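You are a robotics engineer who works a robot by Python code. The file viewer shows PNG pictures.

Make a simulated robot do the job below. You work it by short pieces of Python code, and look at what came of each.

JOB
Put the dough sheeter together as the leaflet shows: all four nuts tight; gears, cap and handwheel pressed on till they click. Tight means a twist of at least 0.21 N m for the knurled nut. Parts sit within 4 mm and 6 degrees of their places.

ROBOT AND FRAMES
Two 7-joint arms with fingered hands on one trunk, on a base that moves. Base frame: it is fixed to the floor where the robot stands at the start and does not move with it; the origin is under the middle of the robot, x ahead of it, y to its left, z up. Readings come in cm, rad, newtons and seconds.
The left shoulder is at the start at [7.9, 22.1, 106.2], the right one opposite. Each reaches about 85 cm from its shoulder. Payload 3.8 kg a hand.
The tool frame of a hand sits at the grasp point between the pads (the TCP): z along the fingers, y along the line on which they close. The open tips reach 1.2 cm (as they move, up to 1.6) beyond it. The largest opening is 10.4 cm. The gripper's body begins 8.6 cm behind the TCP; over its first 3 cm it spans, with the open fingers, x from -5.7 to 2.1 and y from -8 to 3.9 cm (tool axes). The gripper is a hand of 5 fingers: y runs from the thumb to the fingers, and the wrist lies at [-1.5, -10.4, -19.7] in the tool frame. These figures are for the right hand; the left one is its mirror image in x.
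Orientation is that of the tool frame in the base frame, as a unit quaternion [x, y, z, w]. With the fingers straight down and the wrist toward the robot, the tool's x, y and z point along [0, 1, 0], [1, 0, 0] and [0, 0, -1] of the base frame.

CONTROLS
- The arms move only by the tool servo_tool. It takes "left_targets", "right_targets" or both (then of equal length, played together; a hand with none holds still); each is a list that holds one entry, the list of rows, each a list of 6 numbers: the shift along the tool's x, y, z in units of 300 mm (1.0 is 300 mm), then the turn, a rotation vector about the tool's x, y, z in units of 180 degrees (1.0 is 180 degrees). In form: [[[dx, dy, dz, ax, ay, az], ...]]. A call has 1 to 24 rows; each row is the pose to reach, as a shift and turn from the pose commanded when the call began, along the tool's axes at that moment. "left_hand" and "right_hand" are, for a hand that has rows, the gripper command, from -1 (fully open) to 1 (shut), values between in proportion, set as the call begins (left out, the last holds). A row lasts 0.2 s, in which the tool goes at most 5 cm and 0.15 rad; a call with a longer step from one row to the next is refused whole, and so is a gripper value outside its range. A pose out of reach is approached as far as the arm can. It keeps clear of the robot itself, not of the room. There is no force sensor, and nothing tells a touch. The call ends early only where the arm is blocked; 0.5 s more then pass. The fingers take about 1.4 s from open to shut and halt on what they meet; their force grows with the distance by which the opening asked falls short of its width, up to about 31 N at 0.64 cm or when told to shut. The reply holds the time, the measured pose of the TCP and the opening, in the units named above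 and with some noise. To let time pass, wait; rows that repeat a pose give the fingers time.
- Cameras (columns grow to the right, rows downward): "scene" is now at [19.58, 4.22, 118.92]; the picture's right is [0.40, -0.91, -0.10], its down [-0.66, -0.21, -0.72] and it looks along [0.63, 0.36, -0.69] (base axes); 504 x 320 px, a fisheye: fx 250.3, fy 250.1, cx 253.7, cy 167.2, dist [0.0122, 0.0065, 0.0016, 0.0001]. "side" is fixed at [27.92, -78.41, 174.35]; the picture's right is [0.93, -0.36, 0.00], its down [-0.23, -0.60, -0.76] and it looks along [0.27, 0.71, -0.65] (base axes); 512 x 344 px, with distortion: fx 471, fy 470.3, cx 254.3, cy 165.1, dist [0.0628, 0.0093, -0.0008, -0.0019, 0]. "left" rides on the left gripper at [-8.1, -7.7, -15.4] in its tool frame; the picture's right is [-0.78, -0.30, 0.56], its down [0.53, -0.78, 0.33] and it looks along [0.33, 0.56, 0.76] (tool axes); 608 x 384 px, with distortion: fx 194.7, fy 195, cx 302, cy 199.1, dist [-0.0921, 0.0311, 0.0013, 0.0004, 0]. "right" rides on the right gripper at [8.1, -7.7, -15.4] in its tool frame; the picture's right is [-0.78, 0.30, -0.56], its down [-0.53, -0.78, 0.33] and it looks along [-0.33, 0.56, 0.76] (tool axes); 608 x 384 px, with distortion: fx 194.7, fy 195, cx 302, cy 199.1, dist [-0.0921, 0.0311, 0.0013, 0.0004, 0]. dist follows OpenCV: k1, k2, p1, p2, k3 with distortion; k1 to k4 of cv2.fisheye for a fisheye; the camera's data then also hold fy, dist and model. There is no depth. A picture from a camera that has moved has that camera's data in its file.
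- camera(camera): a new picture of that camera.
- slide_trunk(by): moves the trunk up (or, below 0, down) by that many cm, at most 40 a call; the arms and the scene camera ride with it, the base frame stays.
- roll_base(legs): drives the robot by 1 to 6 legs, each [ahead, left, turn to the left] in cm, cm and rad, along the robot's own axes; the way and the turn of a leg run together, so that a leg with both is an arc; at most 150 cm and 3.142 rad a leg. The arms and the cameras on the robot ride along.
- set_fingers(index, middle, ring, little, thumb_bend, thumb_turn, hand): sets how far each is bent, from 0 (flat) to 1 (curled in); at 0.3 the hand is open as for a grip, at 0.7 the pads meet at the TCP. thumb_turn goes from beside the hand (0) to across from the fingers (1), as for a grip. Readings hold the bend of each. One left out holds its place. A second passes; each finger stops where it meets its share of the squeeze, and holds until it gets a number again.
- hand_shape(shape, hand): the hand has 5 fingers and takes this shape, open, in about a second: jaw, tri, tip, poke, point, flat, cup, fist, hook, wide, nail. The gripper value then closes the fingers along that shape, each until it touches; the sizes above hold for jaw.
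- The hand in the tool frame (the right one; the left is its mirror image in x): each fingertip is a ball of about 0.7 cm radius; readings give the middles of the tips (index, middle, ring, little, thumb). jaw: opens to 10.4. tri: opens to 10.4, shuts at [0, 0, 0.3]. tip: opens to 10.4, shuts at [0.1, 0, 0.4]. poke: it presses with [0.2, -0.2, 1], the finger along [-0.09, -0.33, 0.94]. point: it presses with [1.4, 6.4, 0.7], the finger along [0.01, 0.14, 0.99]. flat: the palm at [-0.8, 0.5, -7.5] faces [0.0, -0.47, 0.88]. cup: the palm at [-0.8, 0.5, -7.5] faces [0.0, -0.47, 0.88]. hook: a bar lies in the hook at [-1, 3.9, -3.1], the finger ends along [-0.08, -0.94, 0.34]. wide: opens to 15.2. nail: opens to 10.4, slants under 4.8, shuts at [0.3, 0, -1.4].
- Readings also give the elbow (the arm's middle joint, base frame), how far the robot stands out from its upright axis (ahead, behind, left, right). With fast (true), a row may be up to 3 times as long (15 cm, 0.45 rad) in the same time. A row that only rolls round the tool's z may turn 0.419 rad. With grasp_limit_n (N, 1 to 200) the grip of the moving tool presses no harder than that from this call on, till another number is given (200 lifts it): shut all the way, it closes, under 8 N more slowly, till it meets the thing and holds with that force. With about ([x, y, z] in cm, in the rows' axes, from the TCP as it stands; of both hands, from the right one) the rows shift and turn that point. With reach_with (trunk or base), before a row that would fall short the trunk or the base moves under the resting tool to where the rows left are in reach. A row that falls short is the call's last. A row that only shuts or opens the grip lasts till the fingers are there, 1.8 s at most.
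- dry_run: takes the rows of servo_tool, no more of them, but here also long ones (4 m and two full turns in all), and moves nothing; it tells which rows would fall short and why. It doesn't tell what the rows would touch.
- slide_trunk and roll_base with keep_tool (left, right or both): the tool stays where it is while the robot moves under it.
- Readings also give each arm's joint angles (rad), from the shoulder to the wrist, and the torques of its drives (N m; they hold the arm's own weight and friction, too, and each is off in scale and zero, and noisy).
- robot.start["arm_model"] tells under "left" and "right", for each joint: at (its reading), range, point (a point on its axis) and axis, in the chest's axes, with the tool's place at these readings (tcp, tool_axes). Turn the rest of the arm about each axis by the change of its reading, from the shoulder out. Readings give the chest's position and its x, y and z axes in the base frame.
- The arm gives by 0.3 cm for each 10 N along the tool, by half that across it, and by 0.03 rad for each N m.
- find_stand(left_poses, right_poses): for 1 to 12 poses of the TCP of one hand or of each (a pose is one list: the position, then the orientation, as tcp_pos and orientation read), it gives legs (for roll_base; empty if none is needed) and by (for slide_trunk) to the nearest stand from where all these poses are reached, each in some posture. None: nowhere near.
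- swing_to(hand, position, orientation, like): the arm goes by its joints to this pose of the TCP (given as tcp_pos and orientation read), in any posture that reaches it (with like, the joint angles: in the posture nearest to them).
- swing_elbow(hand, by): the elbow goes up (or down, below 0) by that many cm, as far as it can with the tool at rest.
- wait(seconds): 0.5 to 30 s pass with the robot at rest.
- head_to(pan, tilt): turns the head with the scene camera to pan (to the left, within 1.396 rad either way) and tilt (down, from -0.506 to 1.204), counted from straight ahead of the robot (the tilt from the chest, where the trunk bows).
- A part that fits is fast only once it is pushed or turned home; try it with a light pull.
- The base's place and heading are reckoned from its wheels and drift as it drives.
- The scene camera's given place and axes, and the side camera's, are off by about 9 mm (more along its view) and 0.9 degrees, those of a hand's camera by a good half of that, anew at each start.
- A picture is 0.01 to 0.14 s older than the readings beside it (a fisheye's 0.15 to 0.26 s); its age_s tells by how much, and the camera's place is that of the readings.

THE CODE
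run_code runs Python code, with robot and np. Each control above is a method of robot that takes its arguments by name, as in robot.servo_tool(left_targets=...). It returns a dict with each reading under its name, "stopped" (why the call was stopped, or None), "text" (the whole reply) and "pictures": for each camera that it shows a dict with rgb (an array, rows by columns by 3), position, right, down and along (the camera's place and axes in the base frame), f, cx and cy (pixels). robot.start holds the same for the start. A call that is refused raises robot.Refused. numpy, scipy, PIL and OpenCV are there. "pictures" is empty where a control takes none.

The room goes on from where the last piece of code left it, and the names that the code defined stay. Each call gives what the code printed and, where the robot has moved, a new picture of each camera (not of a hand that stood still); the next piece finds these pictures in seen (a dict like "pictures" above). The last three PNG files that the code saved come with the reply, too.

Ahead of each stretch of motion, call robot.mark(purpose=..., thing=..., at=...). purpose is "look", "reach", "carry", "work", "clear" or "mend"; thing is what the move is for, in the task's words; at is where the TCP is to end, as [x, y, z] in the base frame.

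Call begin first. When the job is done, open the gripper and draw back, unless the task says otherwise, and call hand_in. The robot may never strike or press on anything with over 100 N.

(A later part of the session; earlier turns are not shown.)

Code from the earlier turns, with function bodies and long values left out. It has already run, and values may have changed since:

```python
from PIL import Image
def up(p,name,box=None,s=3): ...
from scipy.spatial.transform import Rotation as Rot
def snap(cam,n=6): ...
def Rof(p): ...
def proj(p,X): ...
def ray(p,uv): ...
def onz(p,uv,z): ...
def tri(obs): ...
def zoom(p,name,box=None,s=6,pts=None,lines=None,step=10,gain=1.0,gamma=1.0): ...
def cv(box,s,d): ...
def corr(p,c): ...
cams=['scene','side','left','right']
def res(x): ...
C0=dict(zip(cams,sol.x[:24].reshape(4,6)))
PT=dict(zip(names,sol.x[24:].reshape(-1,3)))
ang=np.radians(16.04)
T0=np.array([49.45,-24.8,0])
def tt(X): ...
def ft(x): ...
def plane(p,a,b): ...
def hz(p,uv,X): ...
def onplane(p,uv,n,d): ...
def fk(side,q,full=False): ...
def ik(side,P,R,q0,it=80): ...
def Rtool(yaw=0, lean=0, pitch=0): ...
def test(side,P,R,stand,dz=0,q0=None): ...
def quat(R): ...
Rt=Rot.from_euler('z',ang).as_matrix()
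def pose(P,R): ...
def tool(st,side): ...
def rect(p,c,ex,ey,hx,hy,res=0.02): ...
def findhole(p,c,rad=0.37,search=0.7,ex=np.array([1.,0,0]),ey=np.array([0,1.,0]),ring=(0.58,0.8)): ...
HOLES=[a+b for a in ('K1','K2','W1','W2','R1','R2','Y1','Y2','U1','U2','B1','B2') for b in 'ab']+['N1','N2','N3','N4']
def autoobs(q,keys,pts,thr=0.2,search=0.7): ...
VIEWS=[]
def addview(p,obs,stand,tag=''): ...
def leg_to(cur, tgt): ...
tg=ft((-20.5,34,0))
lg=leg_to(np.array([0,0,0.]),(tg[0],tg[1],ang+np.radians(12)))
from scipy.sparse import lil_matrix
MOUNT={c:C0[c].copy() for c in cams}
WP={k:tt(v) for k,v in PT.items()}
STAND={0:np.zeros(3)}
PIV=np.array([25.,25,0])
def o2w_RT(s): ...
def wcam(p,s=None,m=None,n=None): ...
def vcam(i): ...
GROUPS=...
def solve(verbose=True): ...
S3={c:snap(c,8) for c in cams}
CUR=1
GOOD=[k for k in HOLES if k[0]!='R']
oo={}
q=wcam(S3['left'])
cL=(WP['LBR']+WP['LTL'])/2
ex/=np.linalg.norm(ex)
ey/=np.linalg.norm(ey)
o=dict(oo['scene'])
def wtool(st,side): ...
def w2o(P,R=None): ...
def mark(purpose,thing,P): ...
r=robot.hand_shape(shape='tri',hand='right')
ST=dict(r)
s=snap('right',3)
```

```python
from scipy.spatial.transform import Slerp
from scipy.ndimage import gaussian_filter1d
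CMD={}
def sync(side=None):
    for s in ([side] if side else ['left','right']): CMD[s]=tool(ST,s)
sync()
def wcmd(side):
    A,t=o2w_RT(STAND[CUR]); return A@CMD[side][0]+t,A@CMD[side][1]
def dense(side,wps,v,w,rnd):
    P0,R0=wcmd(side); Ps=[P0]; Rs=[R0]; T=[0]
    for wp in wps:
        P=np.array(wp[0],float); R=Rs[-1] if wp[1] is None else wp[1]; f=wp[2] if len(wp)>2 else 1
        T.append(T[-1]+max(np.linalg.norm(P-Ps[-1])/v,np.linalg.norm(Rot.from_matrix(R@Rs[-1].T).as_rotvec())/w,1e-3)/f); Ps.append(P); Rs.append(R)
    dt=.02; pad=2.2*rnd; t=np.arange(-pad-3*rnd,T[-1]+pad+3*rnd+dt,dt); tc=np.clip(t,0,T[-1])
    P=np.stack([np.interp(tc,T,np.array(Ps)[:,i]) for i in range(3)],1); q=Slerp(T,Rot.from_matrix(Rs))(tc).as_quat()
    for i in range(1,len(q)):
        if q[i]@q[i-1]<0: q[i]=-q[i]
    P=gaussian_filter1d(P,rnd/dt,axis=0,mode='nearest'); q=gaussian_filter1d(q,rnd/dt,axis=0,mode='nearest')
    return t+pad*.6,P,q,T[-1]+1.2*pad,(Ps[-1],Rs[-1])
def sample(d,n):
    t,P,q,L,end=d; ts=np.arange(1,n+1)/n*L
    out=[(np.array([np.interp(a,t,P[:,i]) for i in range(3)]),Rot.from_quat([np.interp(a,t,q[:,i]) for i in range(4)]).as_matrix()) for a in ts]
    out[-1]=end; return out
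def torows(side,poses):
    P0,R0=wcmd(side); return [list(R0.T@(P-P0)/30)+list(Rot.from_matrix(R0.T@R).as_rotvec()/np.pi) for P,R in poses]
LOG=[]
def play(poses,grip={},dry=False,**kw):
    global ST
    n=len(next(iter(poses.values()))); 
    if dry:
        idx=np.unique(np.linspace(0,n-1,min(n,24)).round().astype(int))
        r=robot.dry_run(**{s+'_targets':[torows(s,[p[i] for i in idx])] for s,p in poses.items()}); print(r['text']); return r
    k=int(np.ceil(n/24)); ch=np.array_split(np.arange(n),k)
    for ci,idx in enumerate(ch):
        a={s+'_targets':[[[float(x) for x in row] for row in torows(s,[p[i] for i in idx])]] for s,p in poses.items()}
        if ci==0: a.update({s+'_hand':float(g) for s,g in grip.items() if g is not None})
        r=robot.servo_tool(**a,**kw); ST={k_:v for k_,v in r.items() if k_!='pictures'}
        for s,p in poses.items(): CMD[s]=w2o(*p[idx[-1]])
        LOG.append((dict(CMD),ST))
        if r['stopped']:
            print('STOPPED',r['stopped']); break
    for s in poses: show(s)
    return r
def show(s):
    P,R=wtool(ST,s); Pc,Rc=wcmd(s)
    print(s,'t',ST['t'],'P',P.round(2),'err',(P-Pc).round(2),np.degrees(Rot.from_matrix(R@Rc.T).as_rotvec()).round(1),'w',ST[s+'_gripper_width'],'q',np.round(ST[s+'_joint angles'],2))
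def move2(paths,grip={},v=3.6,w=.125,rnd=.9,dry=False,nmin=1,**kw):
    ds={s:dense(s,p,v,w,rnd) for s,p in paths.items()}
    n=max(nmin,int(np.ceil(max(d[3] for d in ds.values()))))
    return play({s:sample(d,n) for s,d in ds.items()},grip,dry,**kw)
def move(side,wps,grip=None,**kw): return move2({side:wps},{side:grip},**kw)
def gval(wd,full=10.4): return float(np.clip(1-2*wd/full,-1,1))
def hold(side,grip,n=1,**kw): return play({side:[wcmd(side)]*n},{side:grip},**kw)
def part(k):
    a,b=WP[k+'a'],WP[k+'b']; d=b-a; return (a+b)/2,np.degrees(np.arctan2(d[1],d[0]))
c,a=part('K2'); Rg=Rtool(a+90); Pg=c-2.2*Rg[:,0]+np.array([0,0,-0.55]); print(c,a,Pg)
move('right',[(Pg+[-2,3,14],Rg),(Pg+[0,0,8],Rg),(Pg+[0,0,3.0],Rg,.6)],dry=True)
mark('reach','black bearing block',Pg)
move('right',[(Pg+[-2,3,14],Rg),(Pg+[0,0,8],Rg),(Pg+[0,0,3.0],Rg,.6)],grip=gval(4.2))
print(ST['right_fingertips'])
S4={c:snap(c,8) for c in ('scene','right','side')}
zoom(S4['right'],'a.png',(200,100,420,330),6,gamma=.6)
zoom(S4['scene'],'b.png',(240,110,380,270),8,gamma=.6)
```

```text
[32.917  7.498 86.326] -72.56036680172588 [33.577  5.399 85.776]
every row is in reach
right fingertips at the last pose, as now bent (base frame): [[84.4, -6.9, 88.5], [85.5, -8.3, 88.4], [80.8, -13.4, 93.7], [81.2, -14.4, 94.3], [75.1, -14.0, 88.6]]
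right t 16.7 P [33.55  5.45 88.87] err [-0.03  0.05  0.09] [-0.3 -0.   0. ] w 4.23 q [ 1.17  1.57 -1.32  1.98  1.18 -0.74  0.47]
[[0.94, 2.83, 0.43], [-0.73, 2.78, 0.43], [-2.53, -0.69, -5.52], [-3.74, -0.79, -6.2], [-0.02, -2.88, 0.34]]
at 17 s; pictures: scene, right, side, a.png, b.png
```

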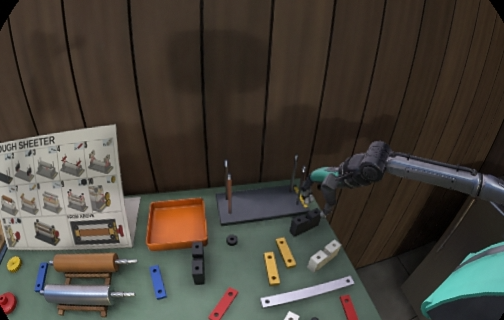

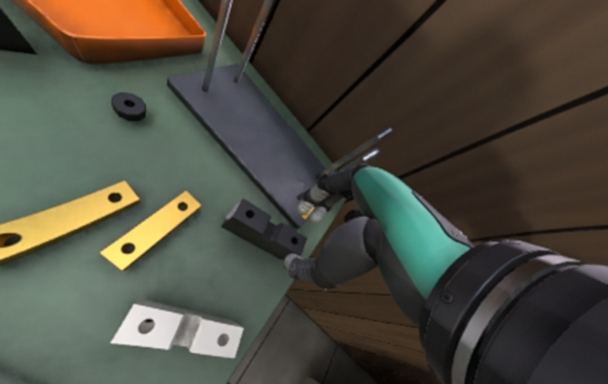

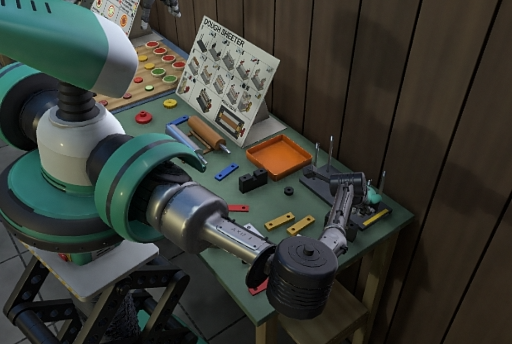

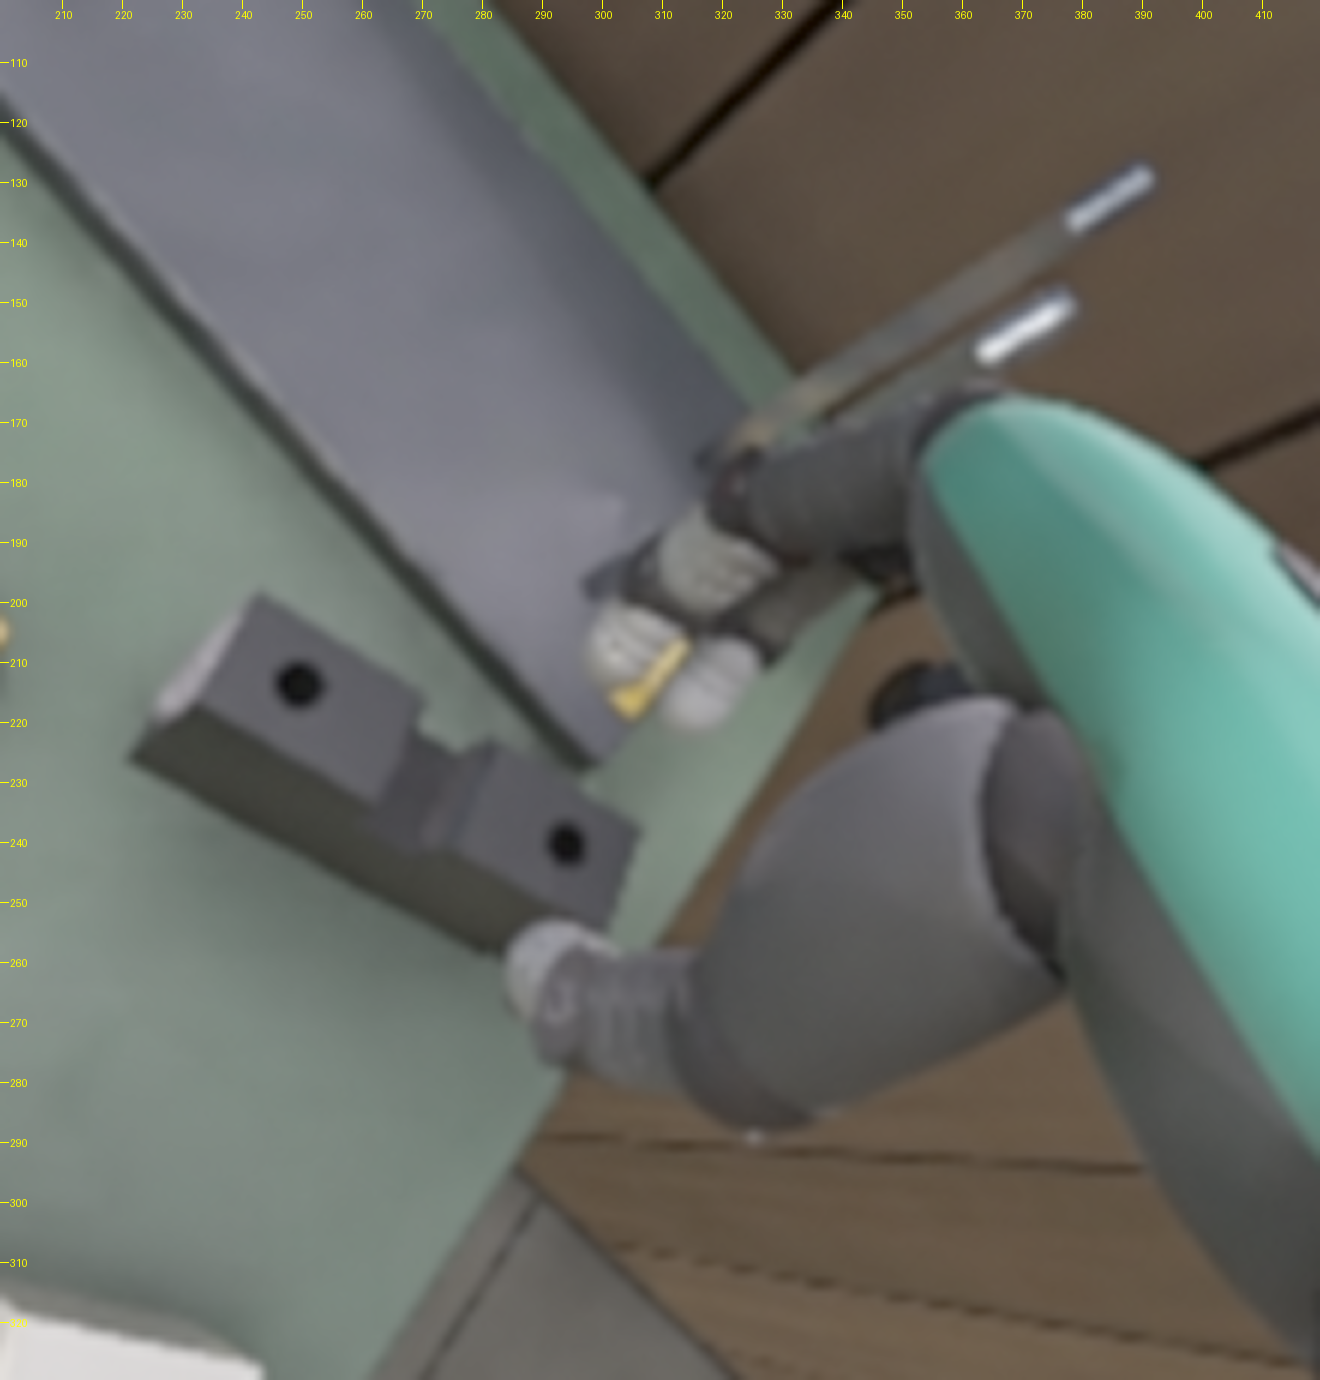

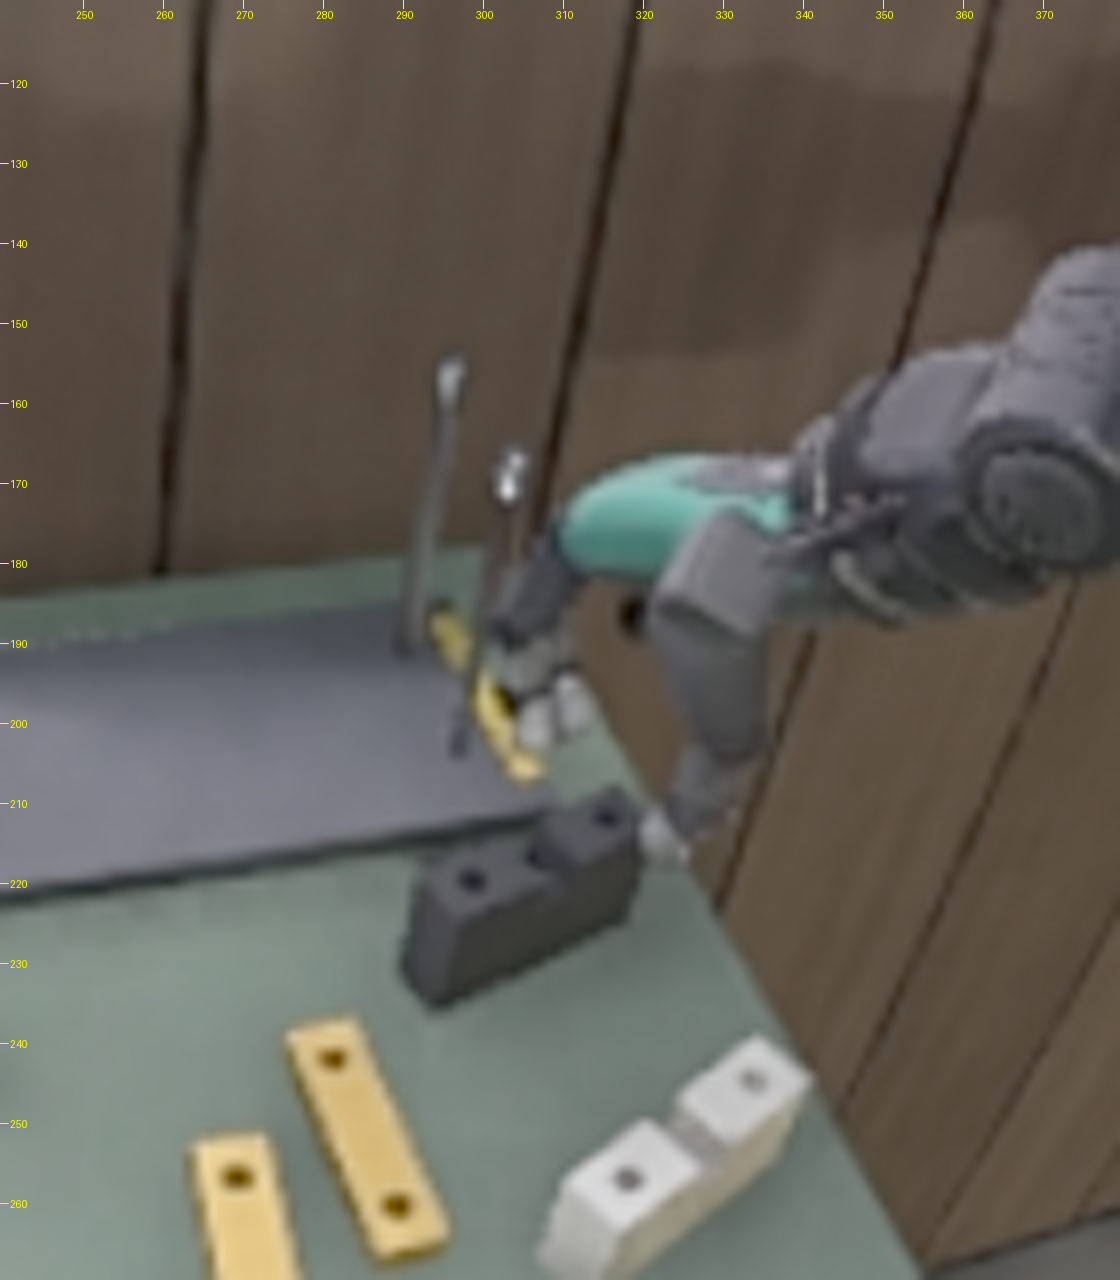

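```python
q=wcam(S4['right']); o=autoobs(q,['K2a','K2b','W2a','W2b','Y1b','Y2a','Y2b','N4'],WP,search=.6,thr=.25); print({k:(onz(q,o[k],WP[k][2])[0]-WP[k])[:2].round(2).tolist() for k in o})
o.update(cv((200,100),6,dict(tFR=(1072,301),tBR=(1151,174))))
iv=addview(S4['right'],o,1,'preK2'); solve(2)
q=vcam(iv)
def circ(c,r,n=None,m=32):
    n=np.array(n,float); n/=np.linalg.norm(n); a=np.cross(n,[.3,.5,.8]); a/=np.linalg.norm(a); b=np.cross(n,a)
    t=np.linspace(0,2*np.pi,m+1)[:,None]; return np.array(c)+r*(np.cos(t)*a+np.sin(t)*b)
NOM={'right':(np.array([8.1,-7.7,-15.4]),np.array([[-0.7775,0.296,-0.555],[-0.533,-0.778,0.3325],[-0.3336,0.5545,0.7624]]).T)}
M_=np.diag([-1,1,1.]); NOM['left']=(M_@NOM['right'][0],M_@NOM['right'][1]@np.diag([-1,1,1.]))
def tcam(p):
    # camera in its tool frame
    q=dict(p); q['position']=NOM[p['cam']][0]; q['right'],q['down'],q['along']=NOM[p['cam']][1].T; return corr(q,MOUNT[p['cam']])
qt=tcam(S4['right'])
L=[proj(qt,circ(t,.7,np.array(t)-qt['position'])) for t in ST['right_fingertips']]
for k in ('FL','BL','FR','BR'):
    t=WP['t'+k]; d=np.cross(t-q['position'],[0,0,1]); d/=np.linalg.norm(d)
    for sg in (-1,1): L.append(proj(q,[t+sg*.3*d+[0,0,-z] for z in np.linspace(0,13.4,12)]))
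zoom(S4['right'],'a.png',(270,110,400,290),8,gamma=.6,lines=L)
zoom(S4['right'],'b.png',(160,0,300,110),10,gamma=.6,lines=L)
zoom(S4['right'],'c.png',(345,115,405,175),20,gamma=.55)
for k in ('tFL','tBL','tFR','tBR','fFL','fBL','fFR','fBR','K2a','K2b'): print(k,WP[k])
P,R=wtool(ST,'right'); print('cam in tool',(q['position']-P)@R,qt['position'])
```

```text
{'K2a': [-0.02, 0.05], 'K2b': [0.0, -0.02], 'W2a': [-0.12, 0.01], 'W2b': [-0.11, -0.07], 'Y1b': [-0.11, 0.11], 'Y2a': [-0.12, 0.09], 'Y2b': [-0.05, 0.09], 'N4': [-0.04, 0.18]}
scene [0.436 0.024 0.086] [0.535 0.148 0.288] sd [0.158 0.148 0.157]
side [ 0.217 -0.055 -0.49 ] [ 0.349  0.125 -0.012] sd [0.276 0.258 0.35 ]
left [0.364 0.535 0.245] [-0.818  0.118  0.152] sd [0.177 0.172 0.18 ]
right [ 0.057  0.042 -0.439] [-0.209 -0.014 -0.196] sd [0.164 0.155 0.189]
{1: array([0.109, 0.285, 0.007])}
10 left A 8 rms 0.11 N1 [ 0.3 -0.1] n [-0.03  0.02 -0.05] [1.2 0.7 0. ]
11 right preK2 10 rms 0.19 tBR [-0.6 -0.1] n [ 0.05  0.   -0.11] [-0.   0.5 -0.4]
tFL [40.255 26.162 96.691]
tBL [45.86  26.217 96.692]
tFR [40.325  7.225 96.681]
tBR [45.934  7.234 96.698]
fFL [40.558 26.145 83.294]
fBL [46.203 26.161 83.3  ]
fFR [40.602  7.04  83.298]
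fBR [46.406  7.056 83.293]
K2a [31.898 10.266 86.544]
K2b [33.585  4.899 86.549]
cam in tool [  8.335  -7.997 -15.664] [  8.179  -7.959 -15.752]
at 17 s; pictures: a.png, b.png, c.png
```

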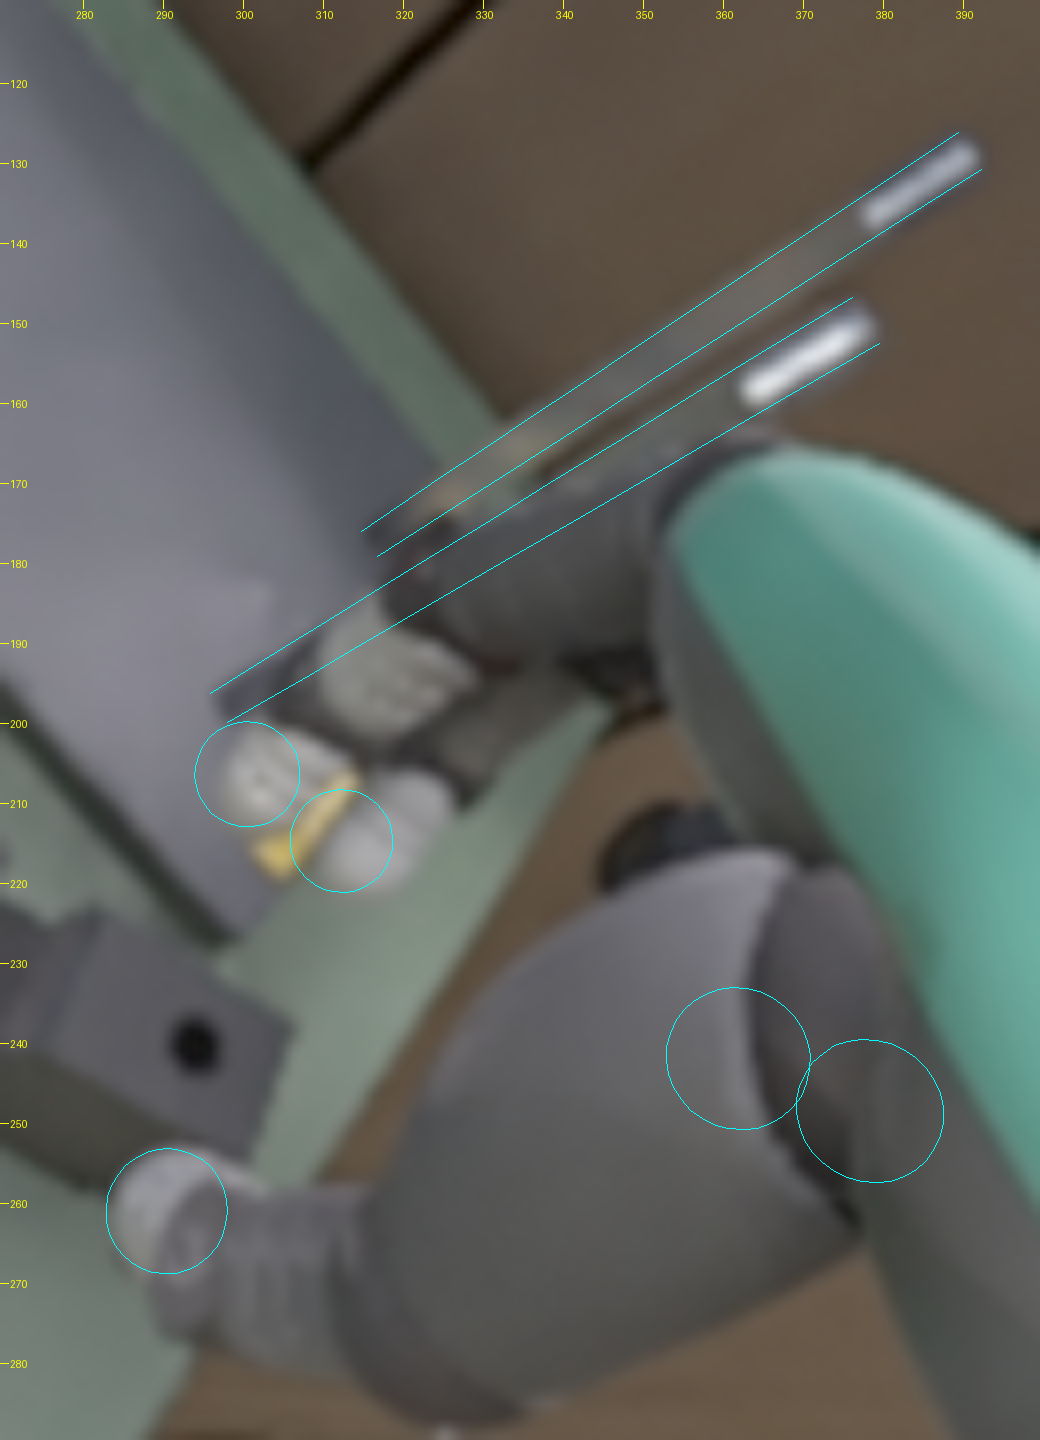

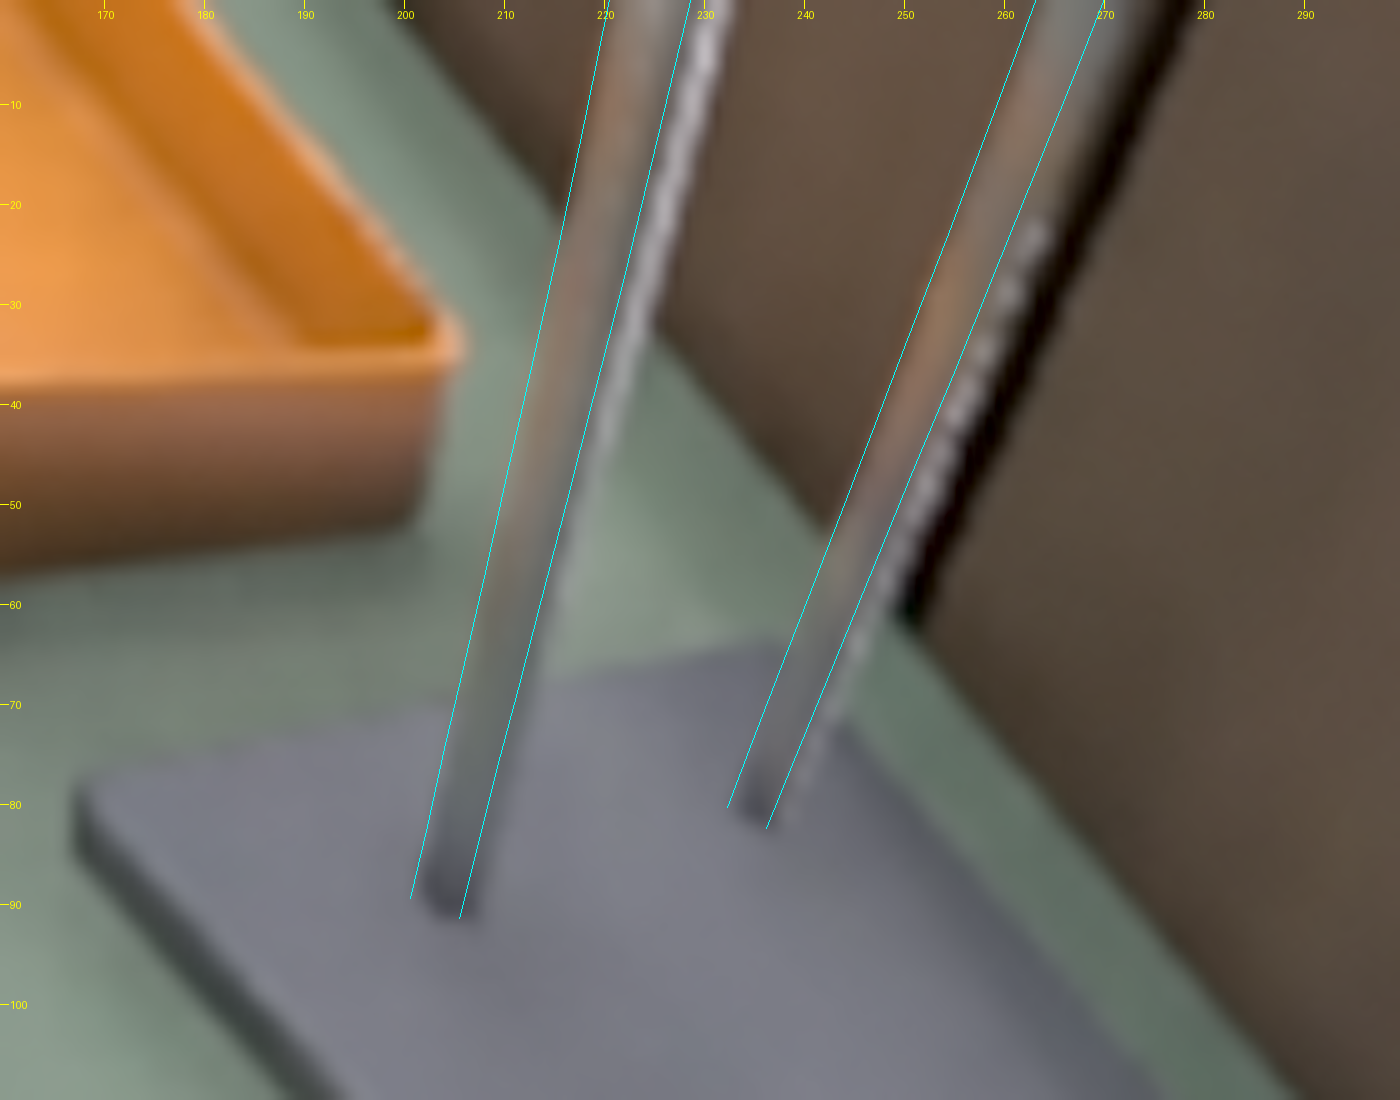

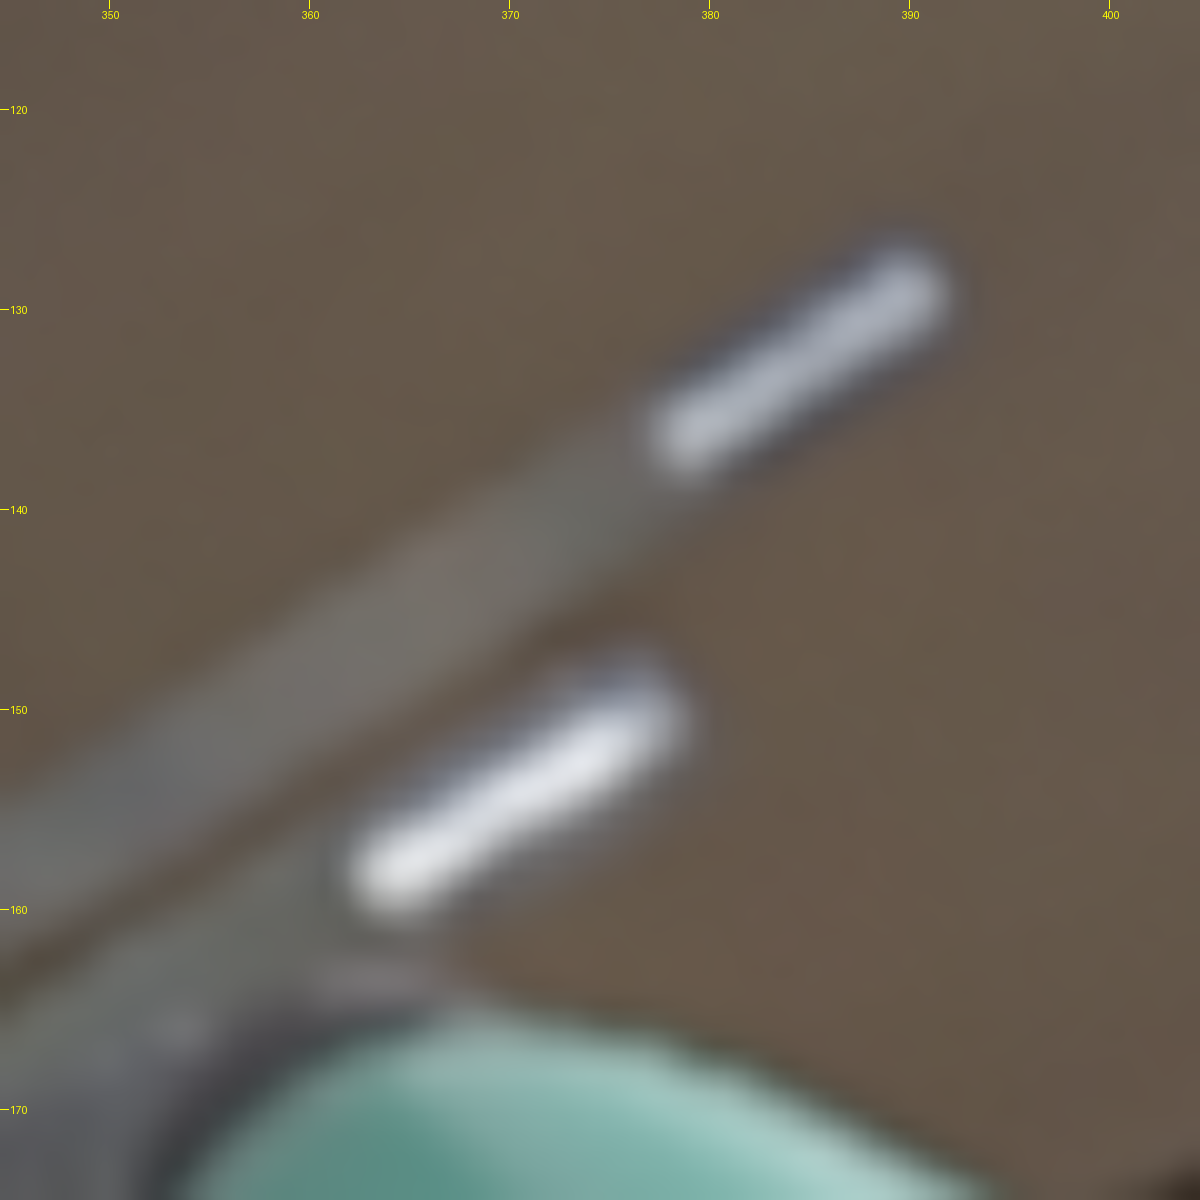

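```python
ROD={k:WP['f'+k][:2].copy() for k in ('FL','BL','FR','BR')}
def strip(q,xy,z0=82.6,z1=97.6,hw=1.1,res=.015):
    c=np.r_[xy,(z0+z1)/2]; d=np.cross(c-q['position'],[0,0,1]); d/=np.linalg.norm(d)
    I=rect(q,c,d,np.array([0,0,-1.]),hw,(z1-z0)/2,res)[0]
    I=(255*np.clip(I/255*1.3,0,1)**.7).astype(np.uint8); m=I.shape[1]//2
    for s in (-1,1): I[::6,m+int(round(s*.4/res))]=(0,255,255)
    I[::12,m]=(255,0,255); I[:,0]=0
    for z in range(int(z0)+1,int(z1)+1): I[int((z1-z)/res),:8]=(255,255,0)
    return I,d
def strips(ivs,name,ks=('FL','BL','FR','BR')):
    out=[]
    for i in ivs:
        q=vcam(i) if isinstance(i,int) else i
        for k in ks:
            I,d=strip(q,ROD[k]); out.append(I); print(i if isinstance(i,int) else '',k,d[:2].round(2),end='; ')
    print(); Image.fromarray(np.hstack(out)).save(name)
strips([11,9,1],'a.png'); strips([2,3,0],'b.png'); strips([8,4,7],'c.png')
```

```text
11 FL [ 0.66 -0.75]; 11 BL [ 0.55 -0.83]; 11 FR [-0.23 -0.97]; 11 BR [-0.17 -0.99]; 9 FL [-0.13 -0.99]; 9 BL [-0.11 -0.99]; 9 FR [-0.47 -0.88]; 9 BR [-0.43 -0.9 ]; 1 FL [ 0.69 -0.73]; 1 BL [ 0.66 -0.75]; 1 FR [ 0.57 -0.82]; 1 BR [ 0.54 -0.84]; 
2 FL [-0.48 -0.88]; 2 BL [-0.43 -0.9 ]; 2 FR [-0.73 -0.68]; 2 BR [-0.68 -0.74]; 3 FL [ 0.27 -0.96]; 3 BL [ 0.24 -0.97]; 3 FR [-0.19 -0.98]; 3 BR [-0.17 -0.99]; 0 FL [-0.15 -0.99]; 0 BL [-0.14 -0.99]; 0 FR [-0.42 -0.91]; 0 BR [-0.39 -0.92]; 
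8 FL [ 0.13 -0.99]; 8 BL [ 0.1  -0.99]; 8 FR [-0.65 -0.76]; 8 BR [-0.55 -0.84]; 4 FL [ 0.33 -0.94]; 4 BL [ 0.3  -0.95]; 4 FR [-0.04 -1.  ]; 4 BR [-0.04 -1.  ]; 7 FL [-0.49 -0.87]; 7 BL [-0.43 -0.9 ]; 7 FR [-0.73 -0.68]; 7 BR [-0.68 -0.73];
at 17 s; pictures: a.png, b.png, c.png
```

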